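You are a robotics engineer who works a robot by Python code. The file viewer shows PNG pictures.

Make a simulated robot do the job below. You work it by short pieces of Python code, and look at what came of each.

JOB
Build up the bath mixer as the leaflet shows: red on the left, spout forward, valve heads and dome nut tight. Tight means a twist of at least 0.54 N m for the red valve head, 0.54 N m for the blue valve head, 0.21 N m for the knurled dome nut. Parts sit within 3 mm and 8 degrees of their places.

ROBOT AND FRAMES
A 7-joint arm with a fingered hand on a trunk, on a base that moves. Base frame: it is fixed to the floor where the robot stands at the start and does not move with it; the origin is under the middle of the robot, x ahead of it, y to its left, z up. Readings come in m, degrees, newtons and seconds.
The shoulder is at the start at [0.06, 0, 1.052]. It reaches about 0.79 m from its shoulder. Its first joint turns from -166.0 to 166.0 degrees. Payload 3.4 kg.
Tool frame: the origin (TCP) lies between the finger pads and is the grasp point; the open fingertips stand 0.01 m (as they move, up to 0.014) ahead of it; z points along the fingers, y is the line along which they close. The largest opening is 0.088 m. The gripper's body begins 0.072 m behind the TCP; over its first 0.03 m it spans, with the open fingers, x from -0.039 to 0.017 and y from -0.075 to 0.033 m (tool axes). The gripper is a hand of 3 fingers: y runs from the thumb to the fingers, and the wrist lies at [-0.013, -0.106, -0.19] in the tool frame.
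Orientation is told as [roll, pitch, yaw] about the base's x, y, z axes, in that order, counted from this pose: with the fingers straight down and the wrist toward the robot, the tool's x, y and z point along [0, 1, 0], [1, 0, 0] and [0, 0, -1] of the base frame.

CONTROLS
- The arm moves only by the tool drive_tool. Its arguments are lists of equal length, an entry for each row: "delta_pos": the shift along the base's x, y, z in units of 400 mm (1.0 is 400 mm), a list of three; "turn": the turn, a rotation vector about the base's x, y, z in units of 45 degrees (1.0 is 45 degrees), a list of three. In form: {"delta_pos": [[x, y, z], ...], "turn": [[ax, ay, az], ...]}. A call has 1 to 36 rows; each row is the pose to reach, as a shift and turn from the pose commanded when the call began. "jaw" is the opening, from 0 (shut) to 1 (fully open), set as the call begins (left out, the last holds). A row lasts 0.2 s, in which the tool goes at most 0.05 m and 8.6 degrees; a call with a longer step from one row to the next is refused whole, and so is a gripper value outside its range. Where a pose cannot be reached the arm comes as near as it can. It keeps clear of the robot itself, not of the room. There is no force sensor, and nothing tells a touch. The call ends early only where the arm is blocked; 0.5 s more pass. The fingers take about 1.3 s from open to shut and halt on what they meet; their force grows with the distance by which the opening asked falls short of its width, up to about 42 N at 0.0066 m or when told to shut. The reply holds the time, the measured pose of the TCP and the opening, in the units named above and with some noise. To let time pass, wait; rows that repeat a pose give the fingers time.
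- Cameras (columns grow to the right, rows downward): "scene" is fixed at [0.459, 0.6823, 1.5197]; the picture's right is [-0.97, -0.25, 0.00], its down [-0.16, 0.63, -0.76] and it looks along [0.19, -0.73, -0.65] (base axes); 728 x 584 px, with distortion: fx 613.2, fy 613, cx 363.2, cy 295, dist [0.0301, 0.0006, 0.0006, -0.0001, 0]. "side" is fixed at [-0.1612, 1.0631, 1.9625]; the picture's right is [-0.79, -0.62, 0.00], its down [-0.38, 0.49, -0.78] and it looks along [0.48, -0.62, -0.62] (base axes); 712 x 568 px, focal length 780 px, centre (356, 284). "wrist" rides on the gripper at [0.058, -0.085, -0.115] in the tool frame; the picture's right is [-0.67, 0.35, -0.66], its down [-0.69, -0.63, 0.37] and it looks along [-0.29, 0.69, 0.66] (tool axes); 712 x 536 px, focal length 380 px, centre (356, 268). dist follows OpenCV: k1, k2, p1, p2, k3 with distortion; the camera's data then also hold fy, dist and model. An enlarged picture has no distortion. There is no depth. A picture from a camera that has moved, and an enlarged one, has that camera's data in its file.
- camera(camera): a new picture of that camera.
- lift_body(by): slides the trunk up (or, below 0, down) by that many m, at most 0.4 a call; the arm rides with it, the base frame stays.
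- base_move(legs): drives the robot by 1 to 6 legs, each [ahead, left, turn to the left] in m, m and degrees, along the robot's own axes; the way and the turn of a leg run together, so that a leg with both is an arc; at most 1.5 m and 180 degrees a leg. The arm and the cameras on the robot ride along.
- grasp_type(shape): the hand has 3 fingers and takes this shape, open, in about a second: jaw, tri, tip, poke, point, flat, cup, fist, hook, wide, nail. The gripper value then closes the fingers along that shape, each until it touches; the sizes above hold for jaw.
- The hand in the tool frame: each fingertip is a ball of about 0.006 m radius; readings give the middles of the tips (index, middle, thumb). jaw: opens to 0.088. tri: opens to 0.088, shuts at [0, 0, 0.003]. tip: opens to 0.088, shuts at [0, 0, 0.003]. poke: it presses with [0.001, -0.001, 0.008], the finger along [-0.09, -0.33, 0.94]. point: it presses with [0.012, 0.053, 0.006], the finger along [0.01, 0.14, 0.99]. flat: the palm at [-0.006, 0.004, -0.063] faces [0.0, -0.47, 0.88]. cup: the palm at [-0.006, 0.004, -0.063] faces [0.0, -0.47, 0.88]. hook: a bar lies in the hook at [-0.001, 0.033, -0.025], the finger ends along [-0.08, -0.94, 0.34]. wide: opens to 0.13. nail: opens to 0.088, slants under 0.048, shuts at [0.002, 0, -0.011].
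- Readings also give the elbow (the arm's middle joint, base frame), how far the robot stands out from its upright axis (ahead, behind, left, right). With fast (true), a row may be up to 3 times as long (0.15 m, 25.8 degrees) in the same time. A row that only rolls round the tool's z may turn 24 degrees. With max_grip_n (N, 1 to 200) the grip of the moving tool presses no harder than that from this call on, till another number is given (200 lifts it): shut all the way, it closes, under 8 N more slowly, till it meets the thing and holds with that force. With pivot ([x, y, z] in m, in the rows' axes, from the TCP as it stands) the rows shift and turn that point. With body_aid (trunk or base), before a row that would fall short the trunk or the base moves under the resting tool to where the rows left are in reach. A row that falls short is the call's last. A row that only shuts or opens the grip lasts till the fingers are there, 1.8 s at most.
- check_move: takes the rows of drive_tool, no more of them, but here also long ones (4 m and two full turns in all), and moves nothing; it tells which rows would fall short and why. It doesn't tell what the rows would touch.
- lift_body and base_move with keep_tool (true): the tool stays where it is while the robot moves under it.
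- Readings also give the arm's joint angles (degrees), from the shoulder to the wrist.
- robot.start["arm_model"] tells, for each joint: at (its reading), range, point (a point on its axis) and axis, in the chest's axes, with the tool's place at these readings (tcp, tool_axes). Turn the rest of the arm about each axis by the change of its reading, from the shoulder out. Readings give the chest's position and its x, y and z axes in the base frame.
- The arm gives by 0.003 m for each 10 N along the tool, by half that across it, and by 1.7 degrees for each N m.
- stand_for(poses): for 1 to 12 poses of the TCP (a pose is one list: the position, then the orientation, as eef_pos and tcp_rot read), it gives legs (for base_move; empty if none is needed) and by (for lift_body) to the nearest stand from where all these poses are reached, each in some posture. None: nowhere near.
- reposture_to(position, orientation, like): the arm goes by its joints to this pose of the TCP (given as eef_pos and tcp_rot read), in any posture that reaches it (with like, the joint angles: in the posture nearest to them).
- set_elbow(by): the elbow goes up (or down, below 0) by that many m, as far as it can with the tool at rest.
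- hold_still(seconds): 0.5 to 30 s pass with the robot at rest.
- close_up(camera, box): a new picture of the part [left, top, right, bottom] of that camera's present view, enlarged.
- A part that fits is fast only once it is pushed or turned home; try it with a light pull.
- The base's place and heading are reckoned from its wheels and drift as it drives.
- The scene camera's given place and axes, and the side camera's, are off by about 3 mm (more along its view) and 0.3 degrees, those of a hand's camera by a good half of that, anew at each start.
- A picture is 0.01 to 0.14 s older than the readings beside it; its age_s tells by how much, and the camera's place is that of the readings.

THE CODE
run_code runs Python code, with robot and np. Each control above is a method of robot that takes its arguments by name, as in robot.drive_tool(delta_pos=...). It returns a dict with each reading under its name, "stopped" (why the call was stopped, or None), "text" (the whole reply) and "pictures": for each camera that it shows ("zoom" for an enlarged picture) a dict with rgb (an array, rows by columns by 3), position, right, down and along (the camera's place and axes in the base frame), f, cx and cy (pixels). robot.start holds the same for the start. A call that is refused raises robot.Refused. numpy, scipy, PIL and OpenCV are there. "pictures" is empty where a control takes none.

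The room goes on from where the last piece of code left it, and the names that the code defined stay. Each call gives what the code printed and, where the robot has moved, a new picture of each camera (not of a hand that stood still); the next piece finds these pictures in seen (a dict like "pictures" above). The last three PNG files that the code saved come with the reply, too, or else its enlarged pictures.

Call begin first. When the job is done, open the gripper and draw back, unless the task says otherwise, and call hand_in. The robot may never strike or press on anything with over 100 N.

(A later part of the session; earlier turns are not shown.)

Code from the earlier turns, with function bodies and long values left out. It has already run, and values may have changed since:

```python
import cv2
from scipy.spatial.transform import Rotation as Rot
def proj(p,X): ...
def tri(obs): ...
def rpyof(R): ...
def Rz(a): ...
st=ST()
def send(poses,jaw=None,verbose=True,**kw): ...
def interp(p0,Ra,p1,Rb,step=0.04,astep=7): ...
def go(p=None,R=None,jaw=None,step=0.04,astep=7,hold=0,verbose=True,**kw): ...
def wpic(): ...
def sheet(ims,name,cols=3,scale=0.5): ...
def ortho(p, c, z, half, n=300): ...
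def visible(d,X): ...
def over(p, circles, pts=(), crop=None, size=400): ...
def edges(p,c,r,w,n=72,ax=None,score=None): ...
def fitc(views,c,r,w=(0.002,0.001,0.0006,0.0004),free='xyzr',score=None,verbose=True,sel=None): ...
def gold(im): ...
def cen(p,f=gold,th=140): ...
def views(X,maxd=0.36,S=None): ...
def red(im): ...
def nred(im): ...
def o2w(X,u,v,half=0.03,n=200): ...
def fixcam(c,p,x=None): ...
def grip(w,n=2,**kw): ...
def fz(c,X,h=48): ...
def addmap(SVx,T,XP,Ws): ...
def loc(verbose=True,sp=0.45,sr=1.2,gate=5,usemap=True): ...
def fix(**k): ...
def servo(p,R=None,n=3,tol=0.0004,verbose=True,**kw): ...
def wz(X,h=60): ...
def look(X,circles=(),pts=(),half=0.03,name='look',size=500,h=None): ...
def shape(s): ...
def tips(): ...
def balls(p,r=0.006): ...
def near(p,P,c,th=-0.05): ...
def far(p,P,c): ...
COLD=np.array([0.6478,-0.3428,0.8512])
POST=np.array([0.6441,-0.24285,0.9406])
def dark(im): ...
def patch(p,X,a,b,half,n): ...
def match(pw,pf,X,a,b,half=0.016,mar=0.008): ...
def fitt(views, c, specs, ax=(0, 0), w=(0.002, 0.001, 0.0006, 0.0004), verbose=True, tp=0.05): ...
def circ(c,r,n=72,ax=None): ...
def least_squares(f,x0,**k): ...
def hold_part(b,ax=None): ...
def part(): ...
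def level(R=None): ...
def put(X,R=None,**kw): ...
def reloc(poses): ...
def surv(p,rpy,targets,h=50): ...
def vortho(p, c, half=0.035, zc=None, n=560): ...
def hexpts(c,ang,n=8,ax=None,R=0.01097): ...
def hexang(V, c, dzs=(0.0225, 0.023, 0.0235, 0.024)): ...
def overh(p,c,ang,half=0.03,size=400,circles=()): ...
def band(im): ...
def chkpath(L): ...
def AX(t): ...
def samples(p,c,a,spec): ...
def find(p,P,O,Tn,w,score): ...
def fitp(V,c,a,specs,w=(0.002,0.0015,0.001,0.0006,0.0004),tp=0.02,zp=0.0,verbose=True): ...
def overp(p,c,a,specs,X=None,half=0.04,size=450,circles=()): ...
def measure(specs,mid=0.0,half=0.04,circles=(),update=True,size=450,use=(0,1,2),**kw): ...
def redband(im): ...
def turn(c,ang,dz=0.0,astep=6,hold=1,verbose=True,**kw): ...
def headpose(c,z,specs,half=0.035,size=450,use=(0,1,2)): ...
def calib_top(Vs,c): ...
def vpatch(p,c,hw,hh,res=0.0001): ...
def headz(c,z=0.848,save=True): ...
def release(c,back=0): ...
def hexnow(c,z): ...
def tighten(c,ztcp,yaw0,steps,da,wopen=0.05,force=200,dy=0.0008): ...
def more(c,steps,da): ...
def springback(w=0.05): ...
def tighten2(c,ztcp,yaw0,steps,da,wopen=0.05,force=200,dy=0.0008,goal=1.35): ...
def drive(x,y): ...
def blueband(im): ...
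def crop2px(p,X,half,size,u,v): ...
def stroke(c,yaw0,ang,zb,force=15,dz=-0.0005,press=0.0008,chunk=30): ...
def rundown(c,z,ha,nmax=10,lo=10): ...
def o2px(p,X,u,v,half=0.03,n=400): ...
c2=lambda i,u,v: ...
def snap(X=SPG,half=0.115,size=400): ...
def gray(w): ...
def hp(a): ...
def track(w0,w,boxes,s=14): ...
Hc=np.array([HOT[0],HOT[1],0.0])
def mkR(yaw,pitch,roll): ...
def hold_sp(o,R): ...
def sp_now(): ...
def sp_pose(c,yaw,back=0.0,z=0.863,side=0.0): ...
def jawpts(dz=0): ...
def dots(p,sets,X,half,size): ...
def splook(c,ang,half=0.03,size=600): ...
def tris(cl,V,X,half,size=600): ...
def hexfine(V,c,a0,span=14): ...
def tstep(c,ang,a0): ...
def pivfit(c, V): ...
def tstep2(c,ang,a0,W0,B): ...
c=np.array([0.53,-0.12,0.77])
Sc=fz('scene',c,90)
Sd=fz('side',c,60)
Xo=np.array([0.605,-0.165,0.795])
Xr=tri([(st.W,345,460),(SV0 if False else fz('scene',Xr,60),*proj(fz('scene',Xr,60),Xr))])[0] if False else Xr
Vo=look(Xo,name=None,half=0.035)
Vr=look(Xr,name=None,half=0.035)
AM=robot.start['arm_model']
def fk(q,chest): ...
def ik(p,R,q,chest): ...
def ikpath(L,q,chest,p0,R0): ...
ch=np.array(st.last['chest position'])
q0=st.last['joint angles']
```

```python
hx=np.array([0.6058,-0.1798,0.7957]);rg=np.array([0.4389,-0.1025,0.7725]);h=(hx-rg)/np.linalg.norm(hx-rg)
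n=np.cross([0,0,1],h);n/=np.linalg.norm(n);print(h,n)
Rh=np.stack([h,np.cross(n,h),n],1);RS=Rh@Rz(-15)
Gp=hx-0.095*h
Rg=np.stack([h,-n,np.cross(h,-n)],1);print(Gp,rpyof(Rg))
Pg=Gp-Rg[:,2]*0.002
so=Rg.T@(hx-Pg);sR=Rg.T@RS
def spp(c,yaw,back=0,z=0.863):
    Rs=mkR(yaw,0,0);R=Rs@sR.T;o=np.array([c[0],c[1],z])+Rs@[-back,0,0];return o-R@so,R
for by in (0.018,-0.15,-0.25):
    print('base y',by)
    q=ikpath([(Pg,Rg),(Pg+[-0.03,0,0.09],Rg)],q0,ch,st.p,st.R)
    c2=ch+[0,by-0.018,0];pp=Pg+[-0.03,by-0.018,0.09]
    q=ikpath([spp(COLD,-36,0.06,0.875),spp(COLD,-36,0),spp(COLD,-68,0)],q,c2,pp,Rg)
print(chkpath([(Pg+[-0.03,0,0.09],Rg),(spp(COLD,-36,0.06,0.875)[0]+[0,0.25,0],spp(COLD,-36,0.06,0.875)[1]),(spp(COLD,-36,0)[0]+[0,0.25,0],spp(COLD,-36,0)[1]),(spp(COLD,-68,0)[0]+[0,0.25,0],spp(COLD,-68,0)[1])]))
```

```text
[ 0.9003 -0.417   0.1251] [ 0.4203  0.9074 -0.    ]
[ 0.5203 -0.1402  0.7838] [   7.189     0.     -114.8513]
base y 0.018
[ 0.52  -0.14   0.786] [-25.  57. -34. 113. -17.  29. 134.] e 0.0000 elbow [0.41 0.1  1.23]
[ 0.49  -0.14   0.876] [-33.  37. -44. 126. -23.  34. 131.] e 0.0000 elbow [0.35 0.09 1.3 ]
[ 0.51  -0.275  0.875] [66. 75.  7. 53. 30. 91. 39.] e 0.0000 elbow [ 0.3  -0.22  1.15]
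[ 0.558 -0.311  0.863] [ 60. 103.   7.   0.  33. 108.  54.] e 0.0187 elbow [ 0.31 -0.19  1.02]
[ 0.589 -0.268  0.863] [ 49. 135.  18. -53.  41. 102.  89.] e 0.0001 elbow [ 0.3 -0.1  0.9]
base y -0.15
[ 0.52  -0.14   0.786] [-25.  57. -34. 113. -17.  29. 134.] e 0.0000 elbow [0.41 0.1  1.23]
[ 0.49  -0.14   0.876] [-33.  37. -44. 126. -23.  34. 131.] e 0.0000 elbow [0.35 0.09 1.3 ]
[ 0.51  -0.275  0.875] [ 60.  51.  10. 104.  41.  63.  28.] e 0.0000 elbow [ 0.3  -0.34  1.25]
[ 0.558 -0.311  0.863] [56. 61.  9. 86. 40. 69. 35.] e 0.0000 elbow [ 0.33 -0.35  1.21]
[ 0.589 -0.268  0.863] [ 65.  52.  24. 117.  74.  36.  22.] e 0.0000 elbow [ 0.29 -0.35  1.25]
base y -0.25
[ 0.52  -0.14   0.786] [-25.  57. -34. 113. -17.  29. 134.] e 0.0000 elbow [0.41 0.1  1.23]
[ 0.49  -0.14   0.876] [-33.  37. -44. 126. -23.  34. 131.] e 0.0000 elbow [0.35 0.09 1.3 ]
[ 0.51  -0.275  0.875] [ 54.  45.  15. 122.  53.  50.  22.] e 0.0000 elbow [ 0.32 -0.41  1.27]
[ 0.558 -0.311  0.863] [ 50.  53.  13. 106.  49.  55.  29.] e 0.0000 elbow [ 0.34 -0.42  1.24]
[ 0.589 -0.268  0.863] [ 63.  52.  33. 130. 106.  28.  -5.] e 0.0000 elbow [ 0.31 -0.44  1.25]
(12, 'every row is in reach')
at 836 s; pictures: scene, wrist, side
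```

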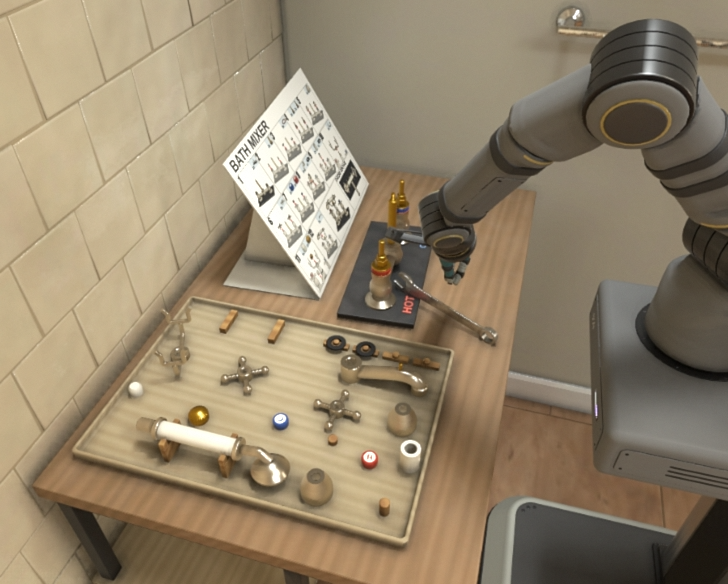

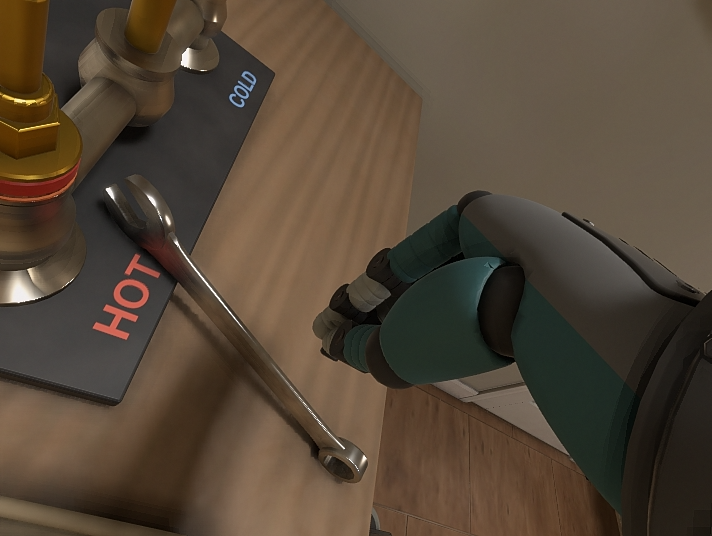

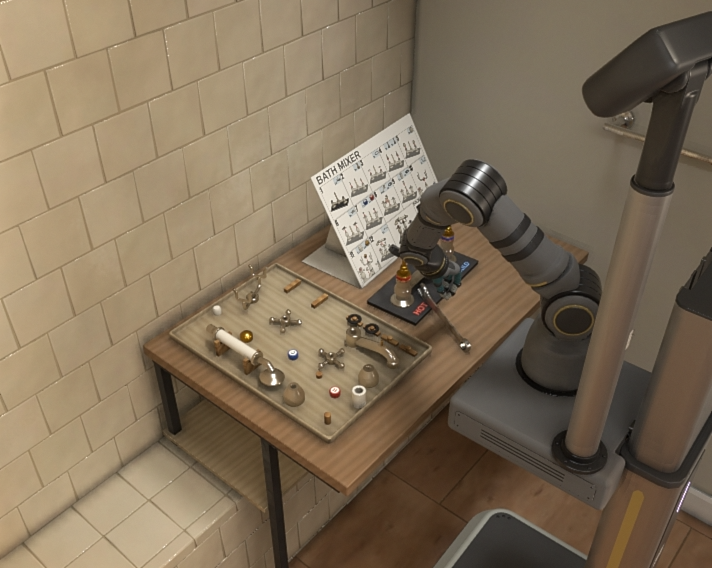

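```python
grip(0.026,6,max_grip_n=10)
servo(Pg-Rg[:,2]*0.03,Rg,step=0.015)
V=look(Gp,half=0.04,size=600,pts=[Gp,Gp+0.0095*(-Rg[:,2])])
servo(Pg,Rg,step=0.005)
V=look(Gp,half=0.04,size=600,pts=[Gp,Gp+0.0095*(-Rg[:,2])],name='look2')
```

```text
servo 2 [ 516.5 -139.   815.9] [   7.2    -0.04 -114.78] open 0.0275 q [-25.4, 50.4, -35.0, 116.1, -20.0, 30.9, 134.2]
servo 2 [ 520.2 -140.6  785. ] [   7.24   -0.09 -114.77] open 0.0275 q [-23.8, 56.7, -33.2, 112.6, -18.4, 28.6, 135.5]
at 843 s; pictures: scene, wrist, side, look.png, look2.png
```

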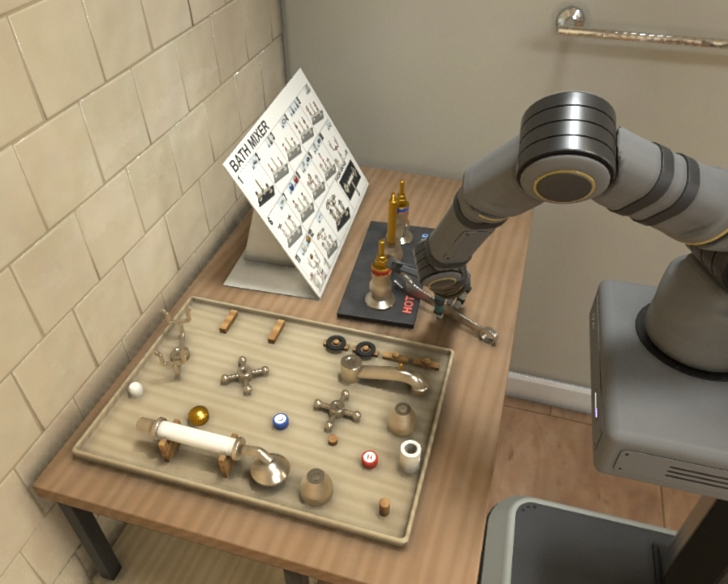

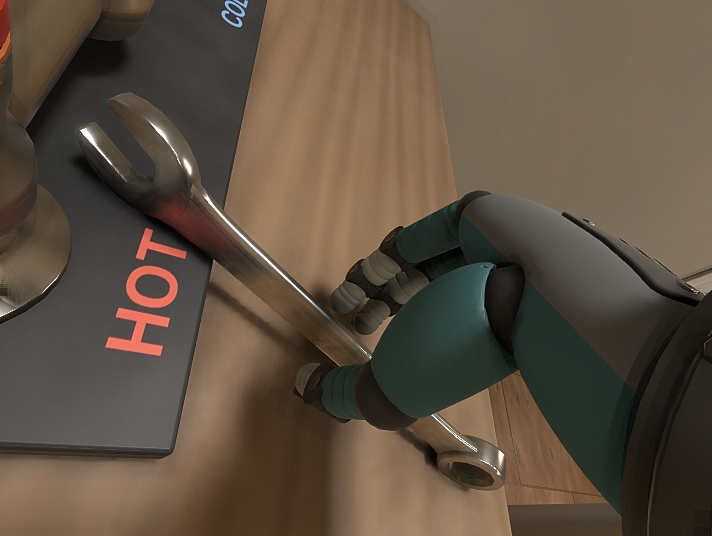

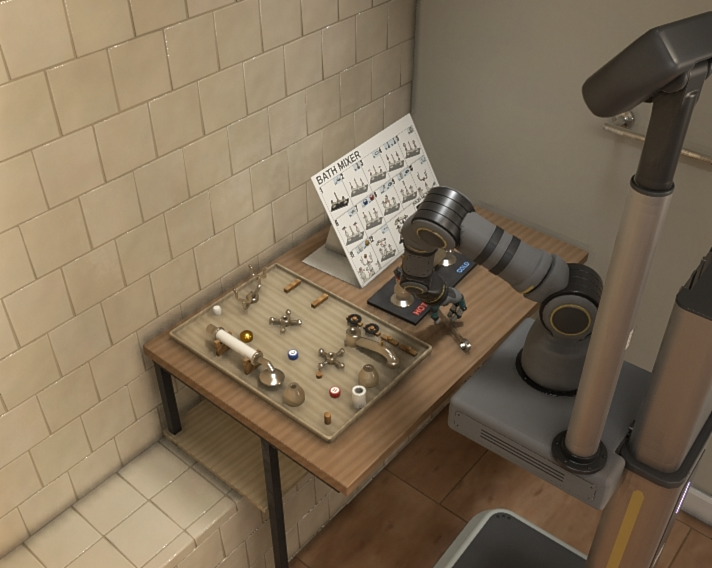

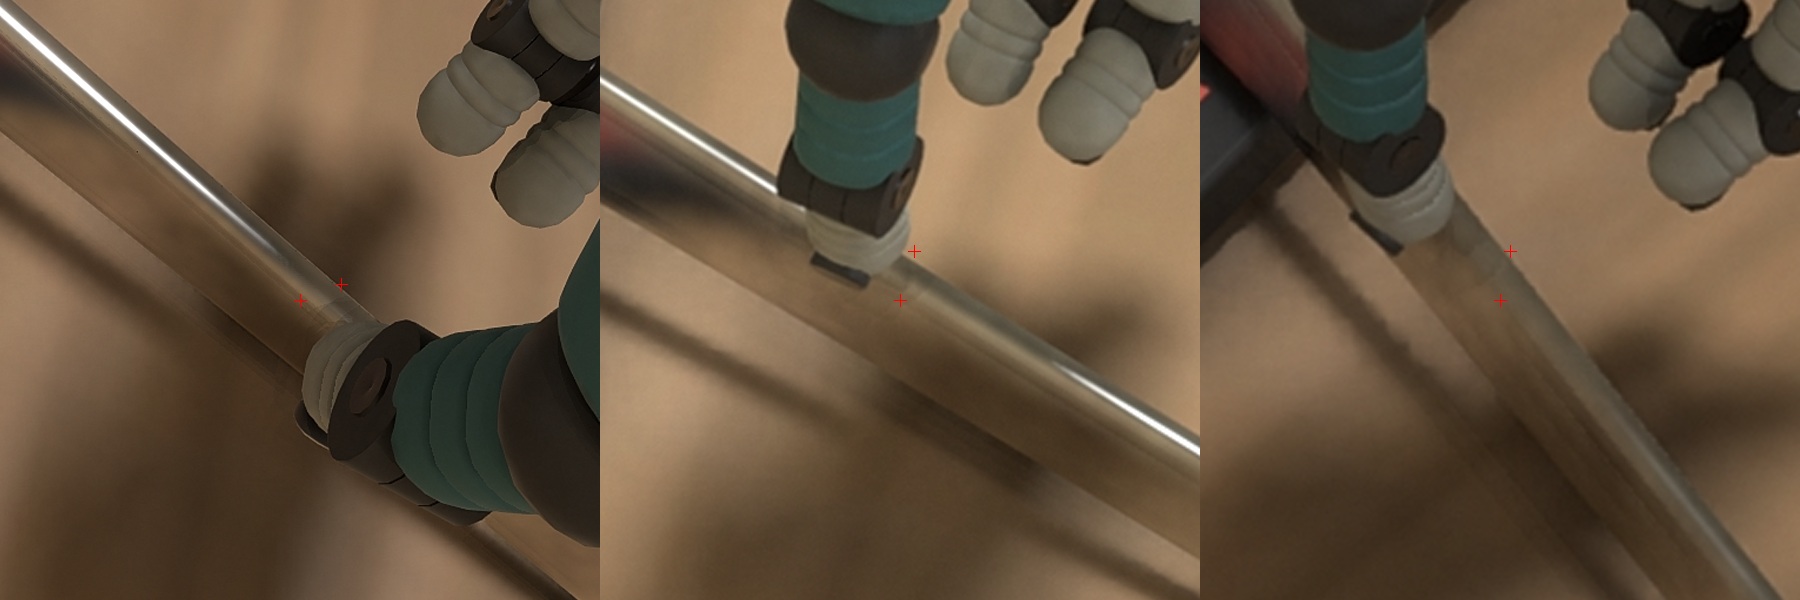

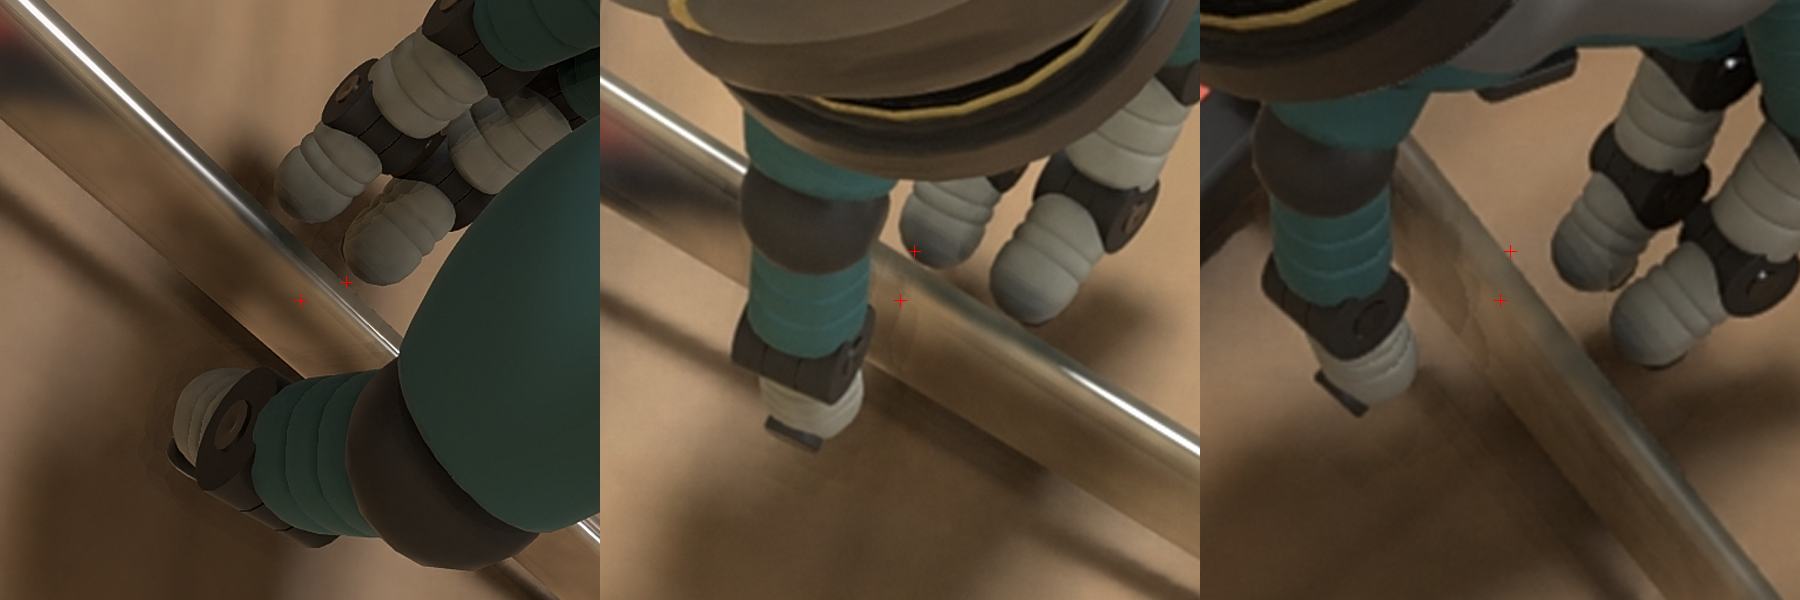

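```python
r=grip(0.0,1,max_grip_n=6);print(r['fingertips'],r['opening'])
for F in (12,22,35):
    r=grip(0.0,3,max_grip_n=F);print(F,r['fingertips'],r['opening'])
loc()
V=look(Gp,half=0.04,size=600)
```

```text
[[0.0058, 0.0054, 0.0032], [-0.0092, 0.0051, 0.0041], [0.0009, -0.009, 0.0022]] 0.0017
12 [[0.0059, 0.0043, 0.0029], [-0.0084, 0.0045, 0.0047], [0.0009, -0.009, 0.0022]] 0.0005
22 [[0.0058, 0.0032, 0.0038], [-0.0054, 0.0031, 0.0022], [0.0016, -0.0081, 0.0018]] 0.0
35 [[0.0046, 0.0037, 0.0024], [-0.0086, 0.0031, 0.0033], [0.0015, -0.0078, 0.0013]] 0.0
loc n 3 corr [0. 0. 0.] p [ 521.1 -140.8  785.5] rpy [   7.2    -0.11 -114.82] err [ 1.  -0.2  0.5]
at 848 s; pictures: scene, wrist, side, look.png
```

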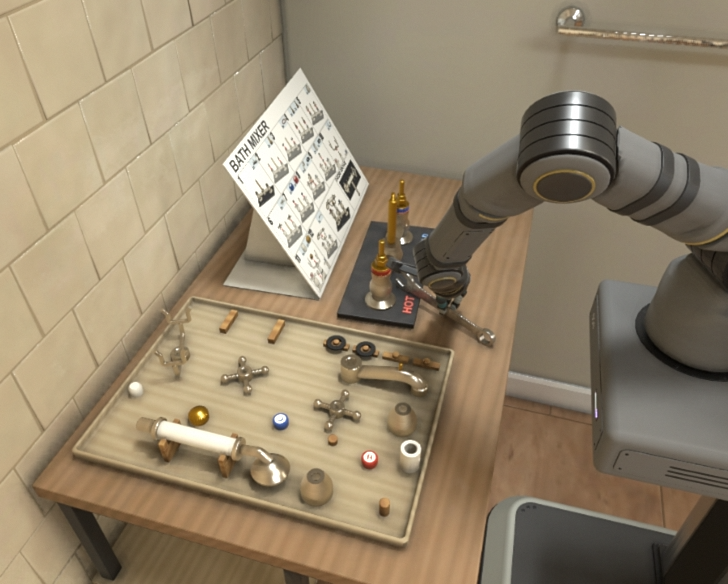

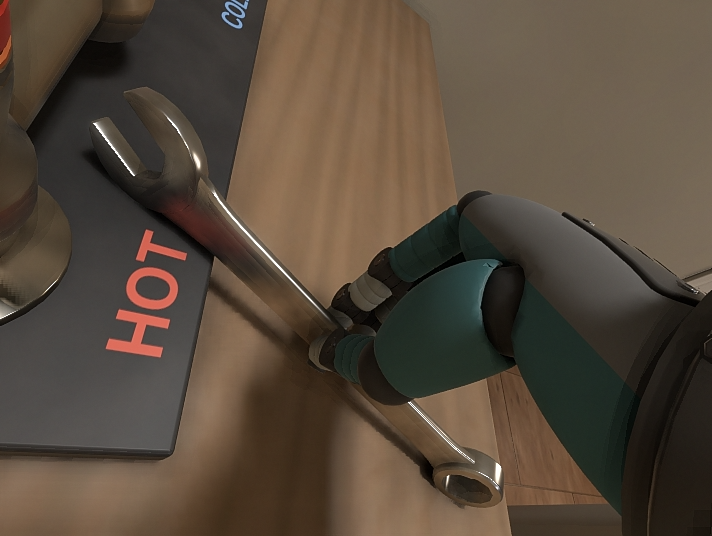

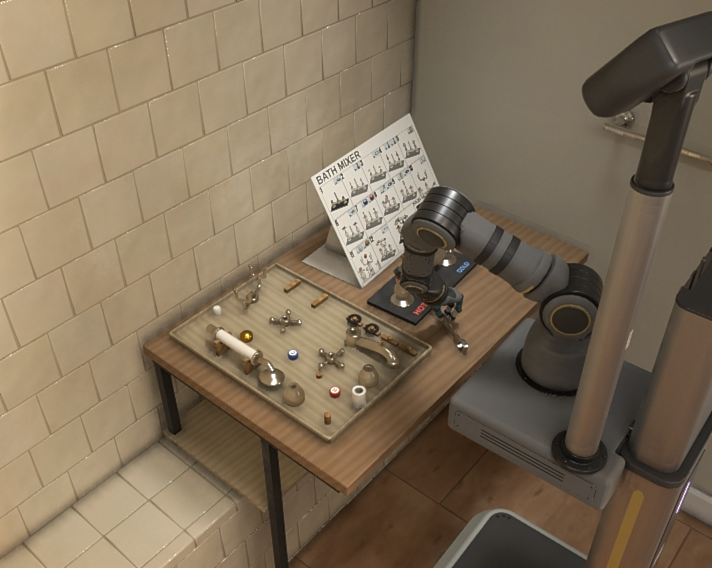

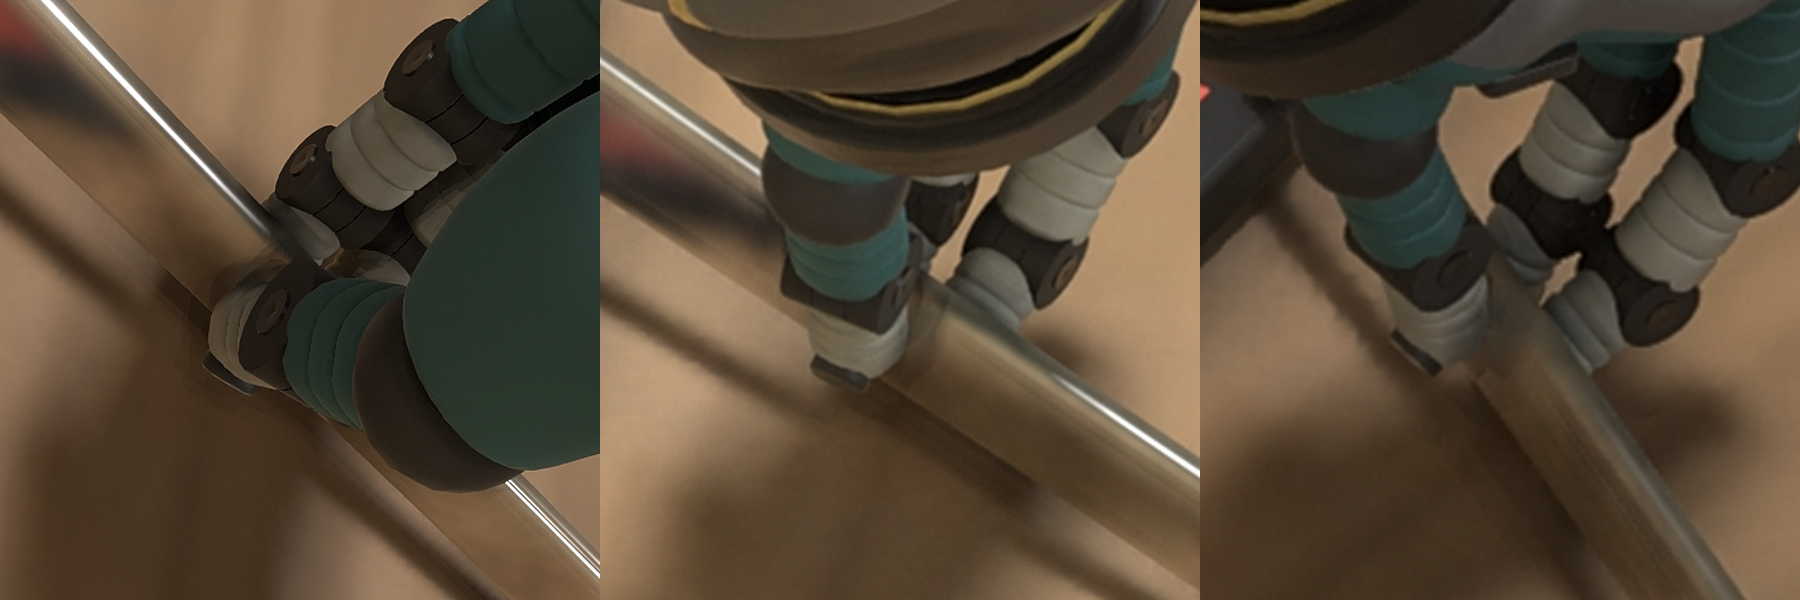

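```python
r=grip(0.0,2,max_grip_n=30)
go(st.p+[0,0,0.008],step=0.002,hold=2);loc();W4=st.W
BX2=[(160,140,30),(467,478,20),(250,255,16)]
for i in range(3):
    robot.hold_still(seconds=1.5);send([(st.p,st.R)],verbose=False);loc(verbose=False);print(track(W4,st.W,BX2),st.last['fingertips'])
go(st.p+[-0.035,0.005,0.03],step=0.008,hold=1);loc();print(track(W4,st.W,BX2),st.last['fingertips'])
sheet([w['rgb'][60:536,60:560] for w in (W4,st.W)],'w',2,1)
```

```text
t=849.9 pos=[ 0.5199 -0.1408  0.7932] rot=[   7.1   -0.1 -114.7] open=0.0 stop=None q=[-24.2, 55.1, -33.7, 113.4, -18.6, 29.2, 134.9]
loc n 6 corr [0. 0. 0.] p [ 519.6 -141.   792.9] rpy [   7.13   -0.05 -114.82] err [-0.6 -0.4 -0.1]
[(-0.1, -0.7, 0.94), (-1.6, -1.3, 0.96), (14.3, 14.3, 1.07)] [[0.0046, 0.0037, 0.0024], [-0.0104, 0.0025, 0.0037], [0.0015, -0.0078, 0.0013]]
[(-0.1, -0.6, 0.94), (-1.6, -1.3, 0.96), (14.3, 14.3, 1.06)] [[0.0046, 0.0037, 0.0024], [-0.0104, 0.0025, 0.0037], [0.0015, -0.0078, 0.0013]]
[(-1.1, 0.7, 0.95), (-0.6, -1.9, 0.95), (13.1, 14.3, 1.03)] [[0.0046, 0.0037, 0.0024], [-0.0104, 0.0025, 0.0037], [0.0015, -0.0078, 0.0013]]
t=857.1 pos=[ 0.4847 -0.135   0.8252] rot=[   7.1    0.3 -115.1] open=0.0 stop=None q=[-29.6, 46.6, -38.1, 124.4, -20.1, 27.7, 135.0]
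loc n 10 corr [-0.5  0.2 -0.8] p [ 483.7 -134.3  823.6] rpy [   6.93    0.32 -115.11] err [-1.5  1.3  0.6]
[(-1.1, 1.2, 0.8), (-0.2, -1.8, 0.94), (-14.3, -13.1, 1.02)] [[0.0046, 0.0037, 0.0024], [-0.0104, 0.0025, 0.0037], [0.0015, -0.0078, 0.0013]]
at 857 s; pictures: scene, wrist, side, w.png
```

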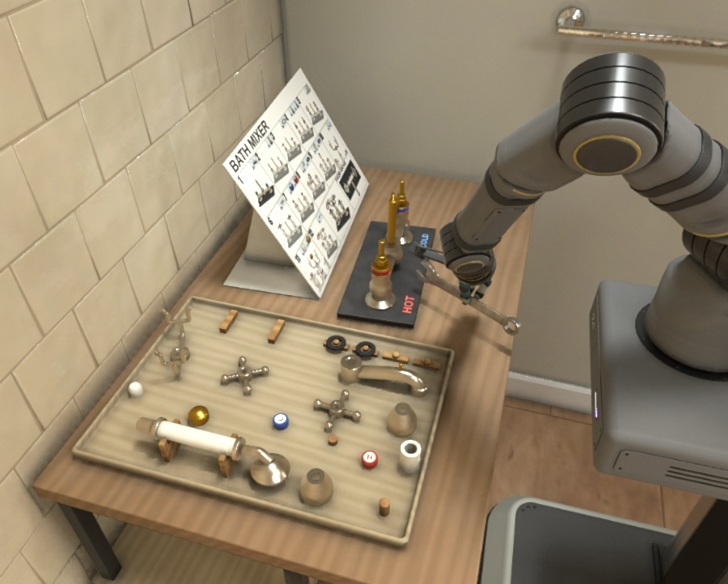

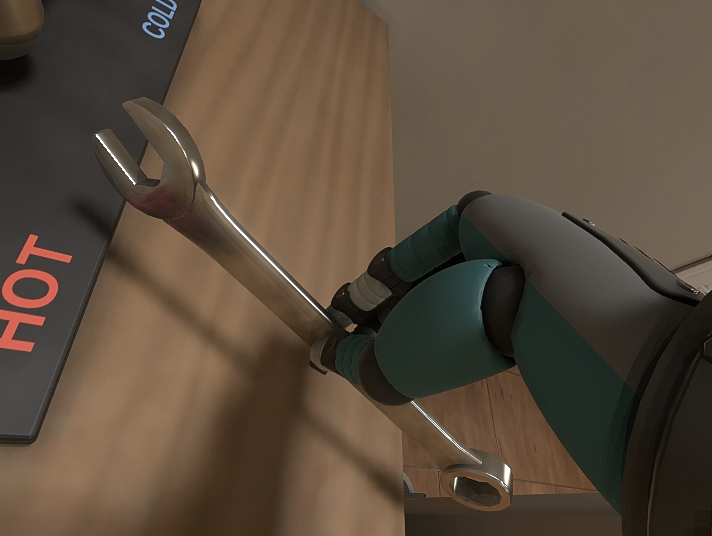

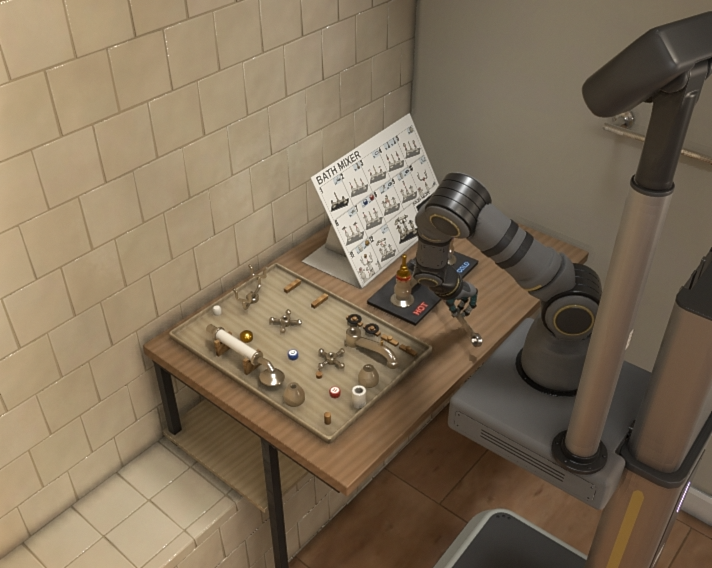

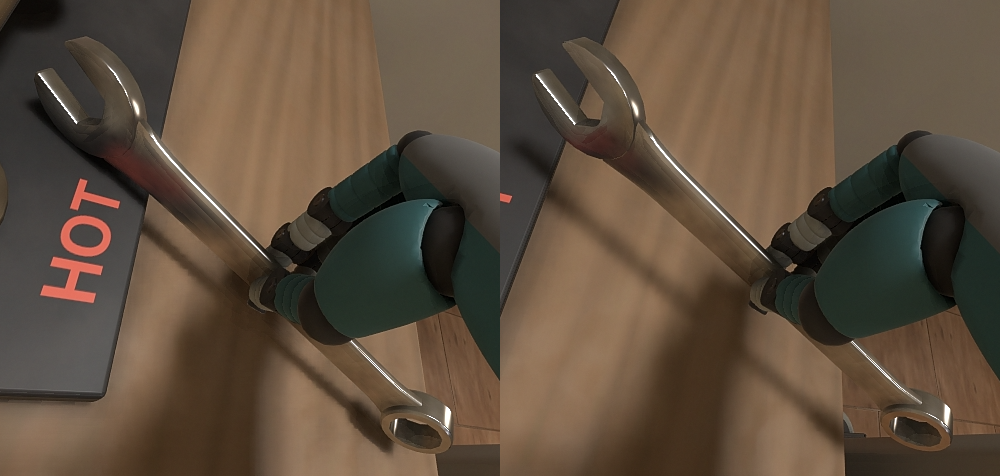

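```python
BX2=BX2[:2]
p1,R1=spp(COLD,-36,0.06,0.866)
go([0.49,-0.135,0.85],step=0.01,verbose=False)
print(chkpath([(np.array([0.49,-0.12,0.868]),R1)]))
r=go([0.49,-0.12,0.868],R1,step=0.01,astep=4,hold=1);loc();print(track(W4,st.W,BX2),st.last['fingertips'],r['elbow'])
sheet([w['rgb'][60:536,60:560] for w in (W4,st.W)],'w',2,1)
```

```text
(7, 'every row is in reach')
t=864.3 pos=[ 0.4905 -0.1191  0.8697] rot=[171.6  89.7  60.4] open=0.0 stop=None q=[69.5, 53.7, 17.2, 104.2, 32.4, 61.5, 30.5]
loc n 3 corr [0. 0. 0.] p [ 490.6 -119.5  868.2] rpy [170.23  89.66  58.89] err [0.6 0.5 0.2]
[(5.8, -3.6, 0.39), (-11.6, 3.6, 0.27)] [[0.0046, 0.0037, 0.0024], [-0.0089, 0.0031, 0.0028], [0.0015, -0.0078, 0.0013]] [0.2737, -0.1915, 1.237]
at 864 s; pictures: scene, wrist, side, w.png
```

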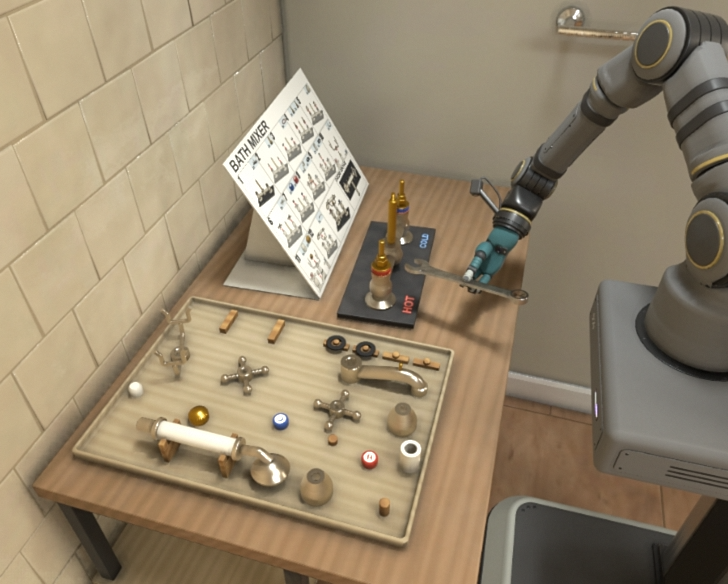

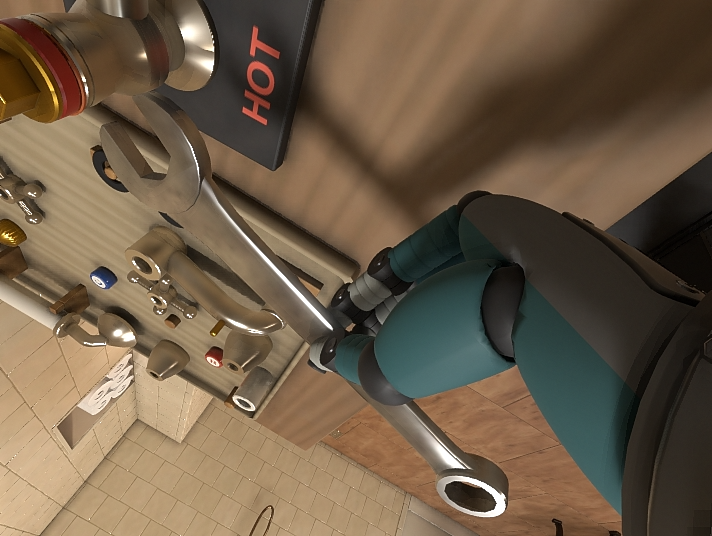

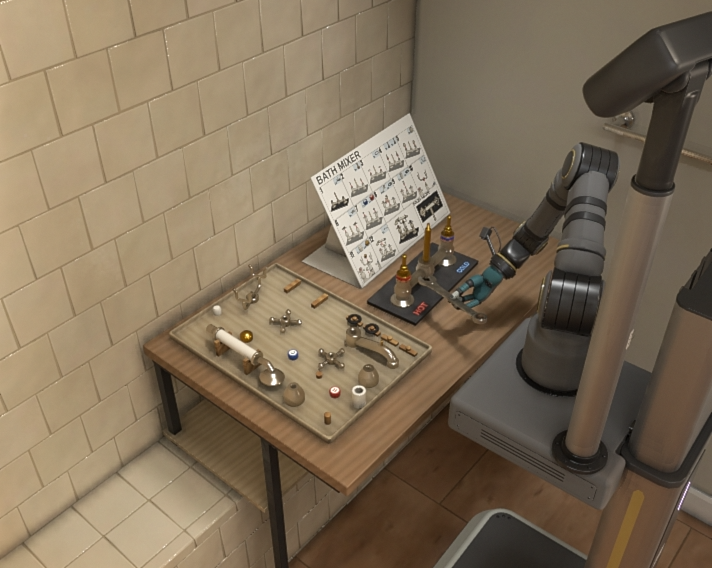

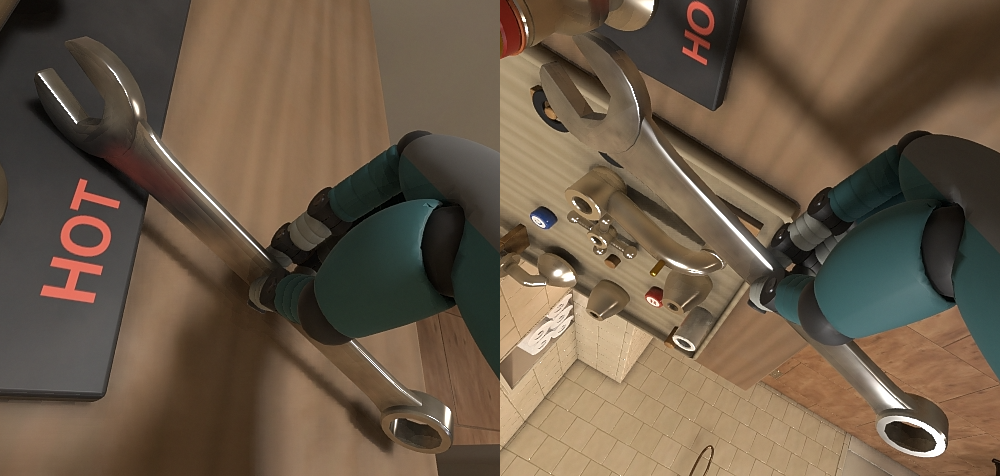

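```python
drive(0.1232,-0.155)
send([(st.p,st.R)]);loc()
st.so=so.copy();st.sR=sR.copy()
o,Rs=sp_now();print(o)
Xo=o;Xr=st.mp+st.mR@np.array([-0.092,0,0.002])
Vo=look(Xo,name=None,half=0.035);Vr=look(Xr,name=None,half=0.035)
sheet([over(p,(),crop=(Xo,0.035),size=600) for p in Vo]+[over(p,(),crop=(Xr,0.035),size=600) for p in Vr],'look',3,1)
```

```text
t=866.0 pos=[ 0.4898 -0.2951  0.8685] rot=[176.5  89.6  65.3] open=0.0 stop=None q=[69.5, 53.8, 17.2, 104.2, 32.4, 61.5, 30.5] [0.1204, -0.1577, -0.1]
t=866.5 pos=[ 0.4899 -0.2948  0.8685] rot=[174.4  89.8  62.9] open=0.0 stop=None q=[69.5, 53.7, 17.2, 104.3, 32.4, 61.5, 30.5]
loc n 12 corr [-0.8  0.1  0. ] p [ 488.  -295.6  868.1] rpy [177.5   89.69  66.09] err [-1.8 -0.5 -0.4]
[ 0.5772 -0.3284  0.8681]
at 867 s; pictures: scene, wrist, side, look.png
```

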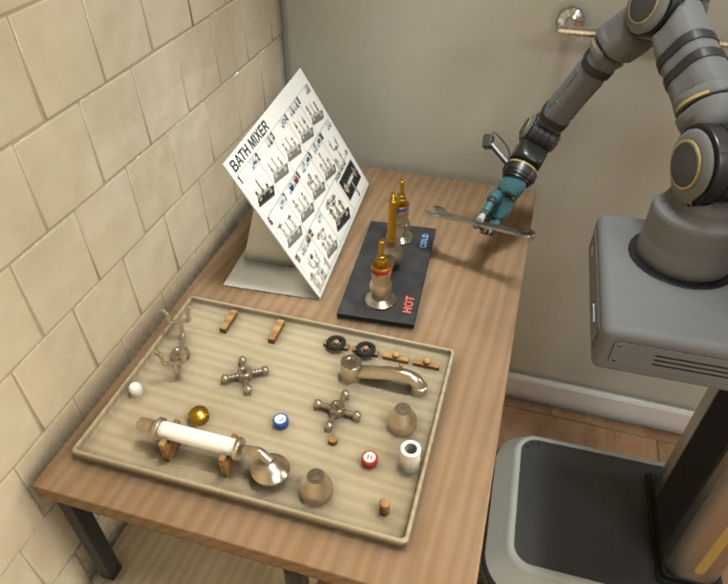

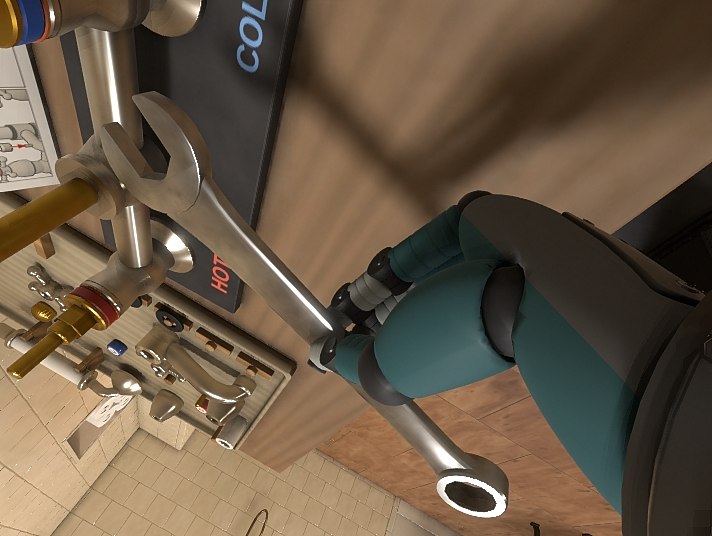

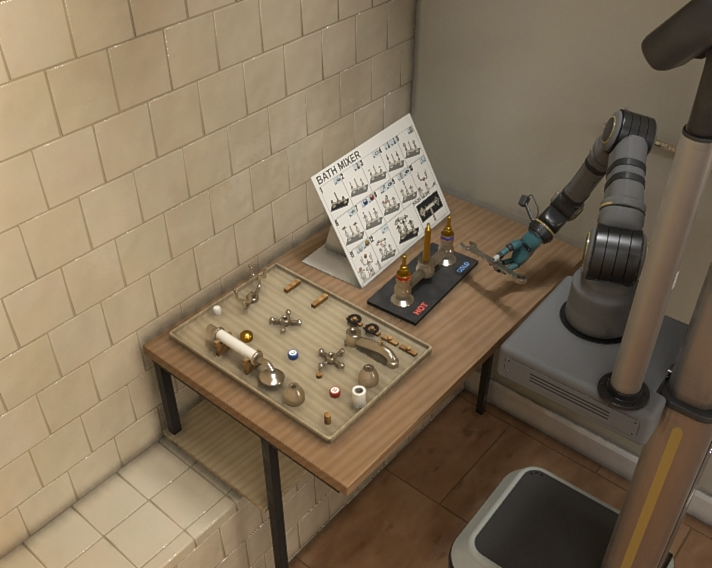

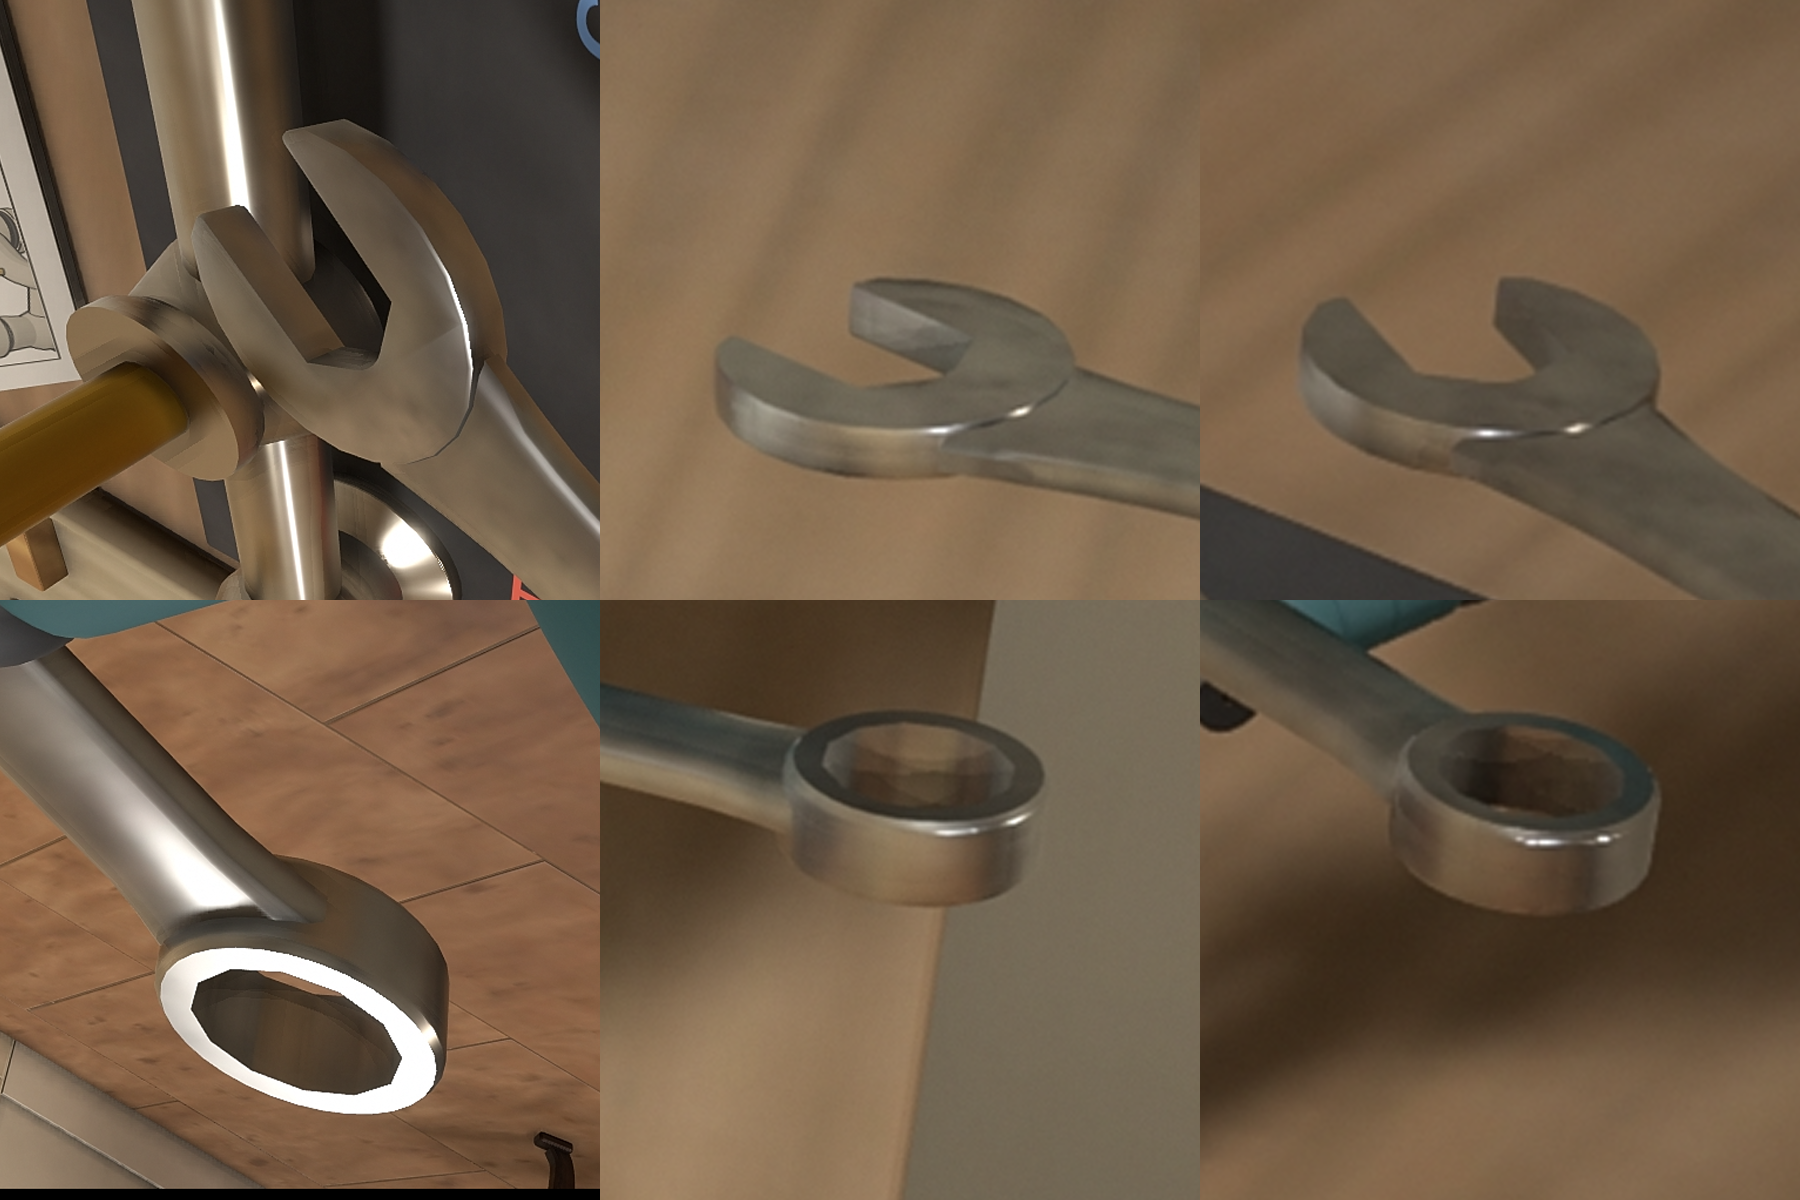

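```python
o1=tris({'A':[(285,135),(257,286),(302,281)],'C':[(392,300),(372,335),(363,340)],'E':[(305,364),(258,387),(218,375)],'B':[(198,217),(136,338),(146,299)]},Vo,Xo,0.035,600)
o2=tris({'ring':[(298,431),(318,165),(332,171)]},Vr,Xr,0.035,600)
Cc=np.array([COLD[0],COLD[1],0.0])
Vc=look(Cc+[0,0,0.866],name=None);print('cold hex',hexfine(Vc[1:],COLD,-6),hexang(Vc[1:],Cc+[0,0,0.846],dzs=(0.0235,0.024,0.0245)))
Pc=np.array([POST[0],POST[1],0])
cs=[(Hc+[0,0,0.856],0.017),(Hc+[0,0,0.907],0.005),(Cc+[0,0,0.856],0.017),(Cc+[0,0,0.846],0.017),(Pc+[0,0,0.87],0.008)]
ims=[over(wz(Xx,60),cs,crop=(Xx,0.03),size=450) for Xx in (Hc+[0,0,0.88],Cc+[0,0,0.845],Pc+[0,0,0.855])]
ims+=[dots(p,[hexpts(Cc+[0,0,0.87],-6,4)],Cc+[0,0,0.866],0.022,450) for p in Vc[1:]]
sheet(ims,'look',3,1)
```

```text
A [ 584.5 -342.4  860.2] [0.0005, 0.0004, 0.0002] [ 583.9 -341.2  860.9]
C [ 569.1 -331.1  863.4] [0.0004, 0.0006, 0.0009] [ 568.7 -329.   865. ]
E [ 579.6 -314.6  864.5] [0.0005, 0.0001, 0.0004] [ 579.6 -315.1  864. ]
B [ 595.9 -325.5  862. ] [0.0007, 0.0004, 0.0003] [ 595.6 -325.3  861.9]
ring [ 403.9 -265.   883.8] [0.0001, 0.0001, 0.0001] [ 404.  -265.5  883.4]
cold hex [np.float64(-4.75), np.float64(-5.25)] (np.float64(-10.0), 0.0235)
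at 867 s; pictures: look.png
```

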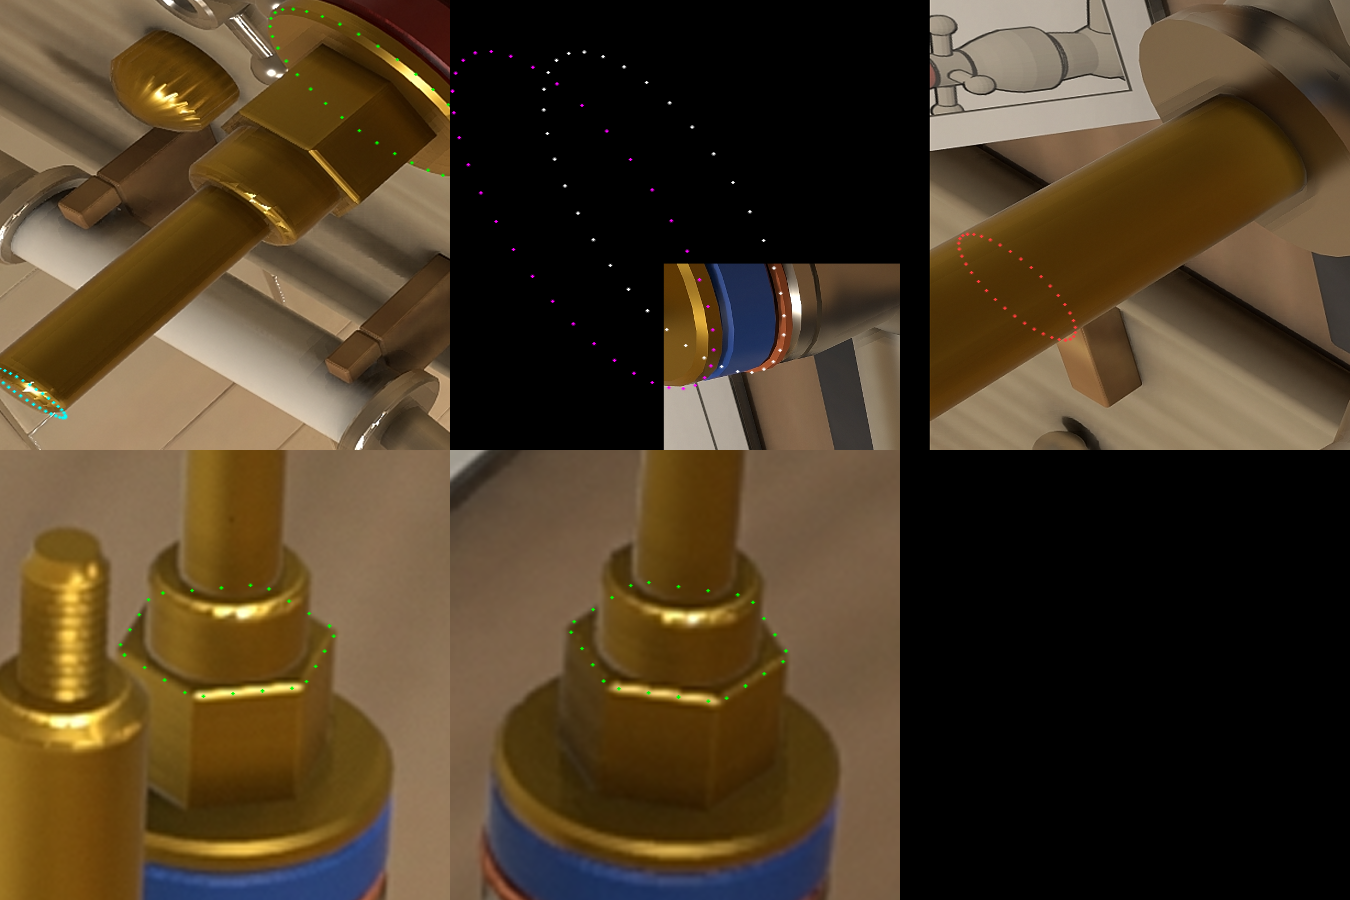

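```python
hold_sp([0.5787,-0.3255,0.8591],mkR(-34.4,-7.2,4.4))
fix()
p,R=sp_pose(COLD,-35,0.05,0.864);go(p,R,step=0.008,astep=3,verbose=False)
p,R=sp_pose(COLD,-35,0.026,0.863)
servo(p,R,step=0.006)
W5=st.W
def splook(c,ang,half=0.03,size=600):
    o,R=sp_now();X=(o+np.array([c[0],c[1],0.863]))/2;V=look(X,name=None,half=half)
    hx=np.array([c[0],c[1],0.870])
    sheet([dots(p,[jawpts(),hexpts(hx,ang,4)],X,half,size) for p in V],'look',3,1)
    d=mkR(ang+30,0,0).T@(o-np.array([c[0],c[1],0]))
    print('spanner rel',np.round(d*1e3,1),'ypr',np.round(Rot.from_matrix(R).as_euler('ZYX',degrees=True),1),'track',track(W5,st.W,BX2),st.last['opening'])
    return V,X
V,X=splook(COLD,-65)
```

```text
loc n 13 corr [-0.9  0.   0.1] p [ 488.  -295.6  868.2] rpy [179.88  89.69  68.49] err [-1.8 -0.5 -0.3]
servo 2 [ 535.7 -296.5  862.4] [ 46.47  81.5  -64.88] open 0.0 q [64.7, 53.5, 19.4, 101.5, 34.4, 53.5, 30.6]
spanner rel [-26.4   0.9 863.1] ypr [-34.6  -0.2  -0.2] track [(-0.1, -0.1, 1.0), (0.1, 0.1, 1.0)] 0.0
at 870 s; pictures: scene, wrist, side, look.png
```

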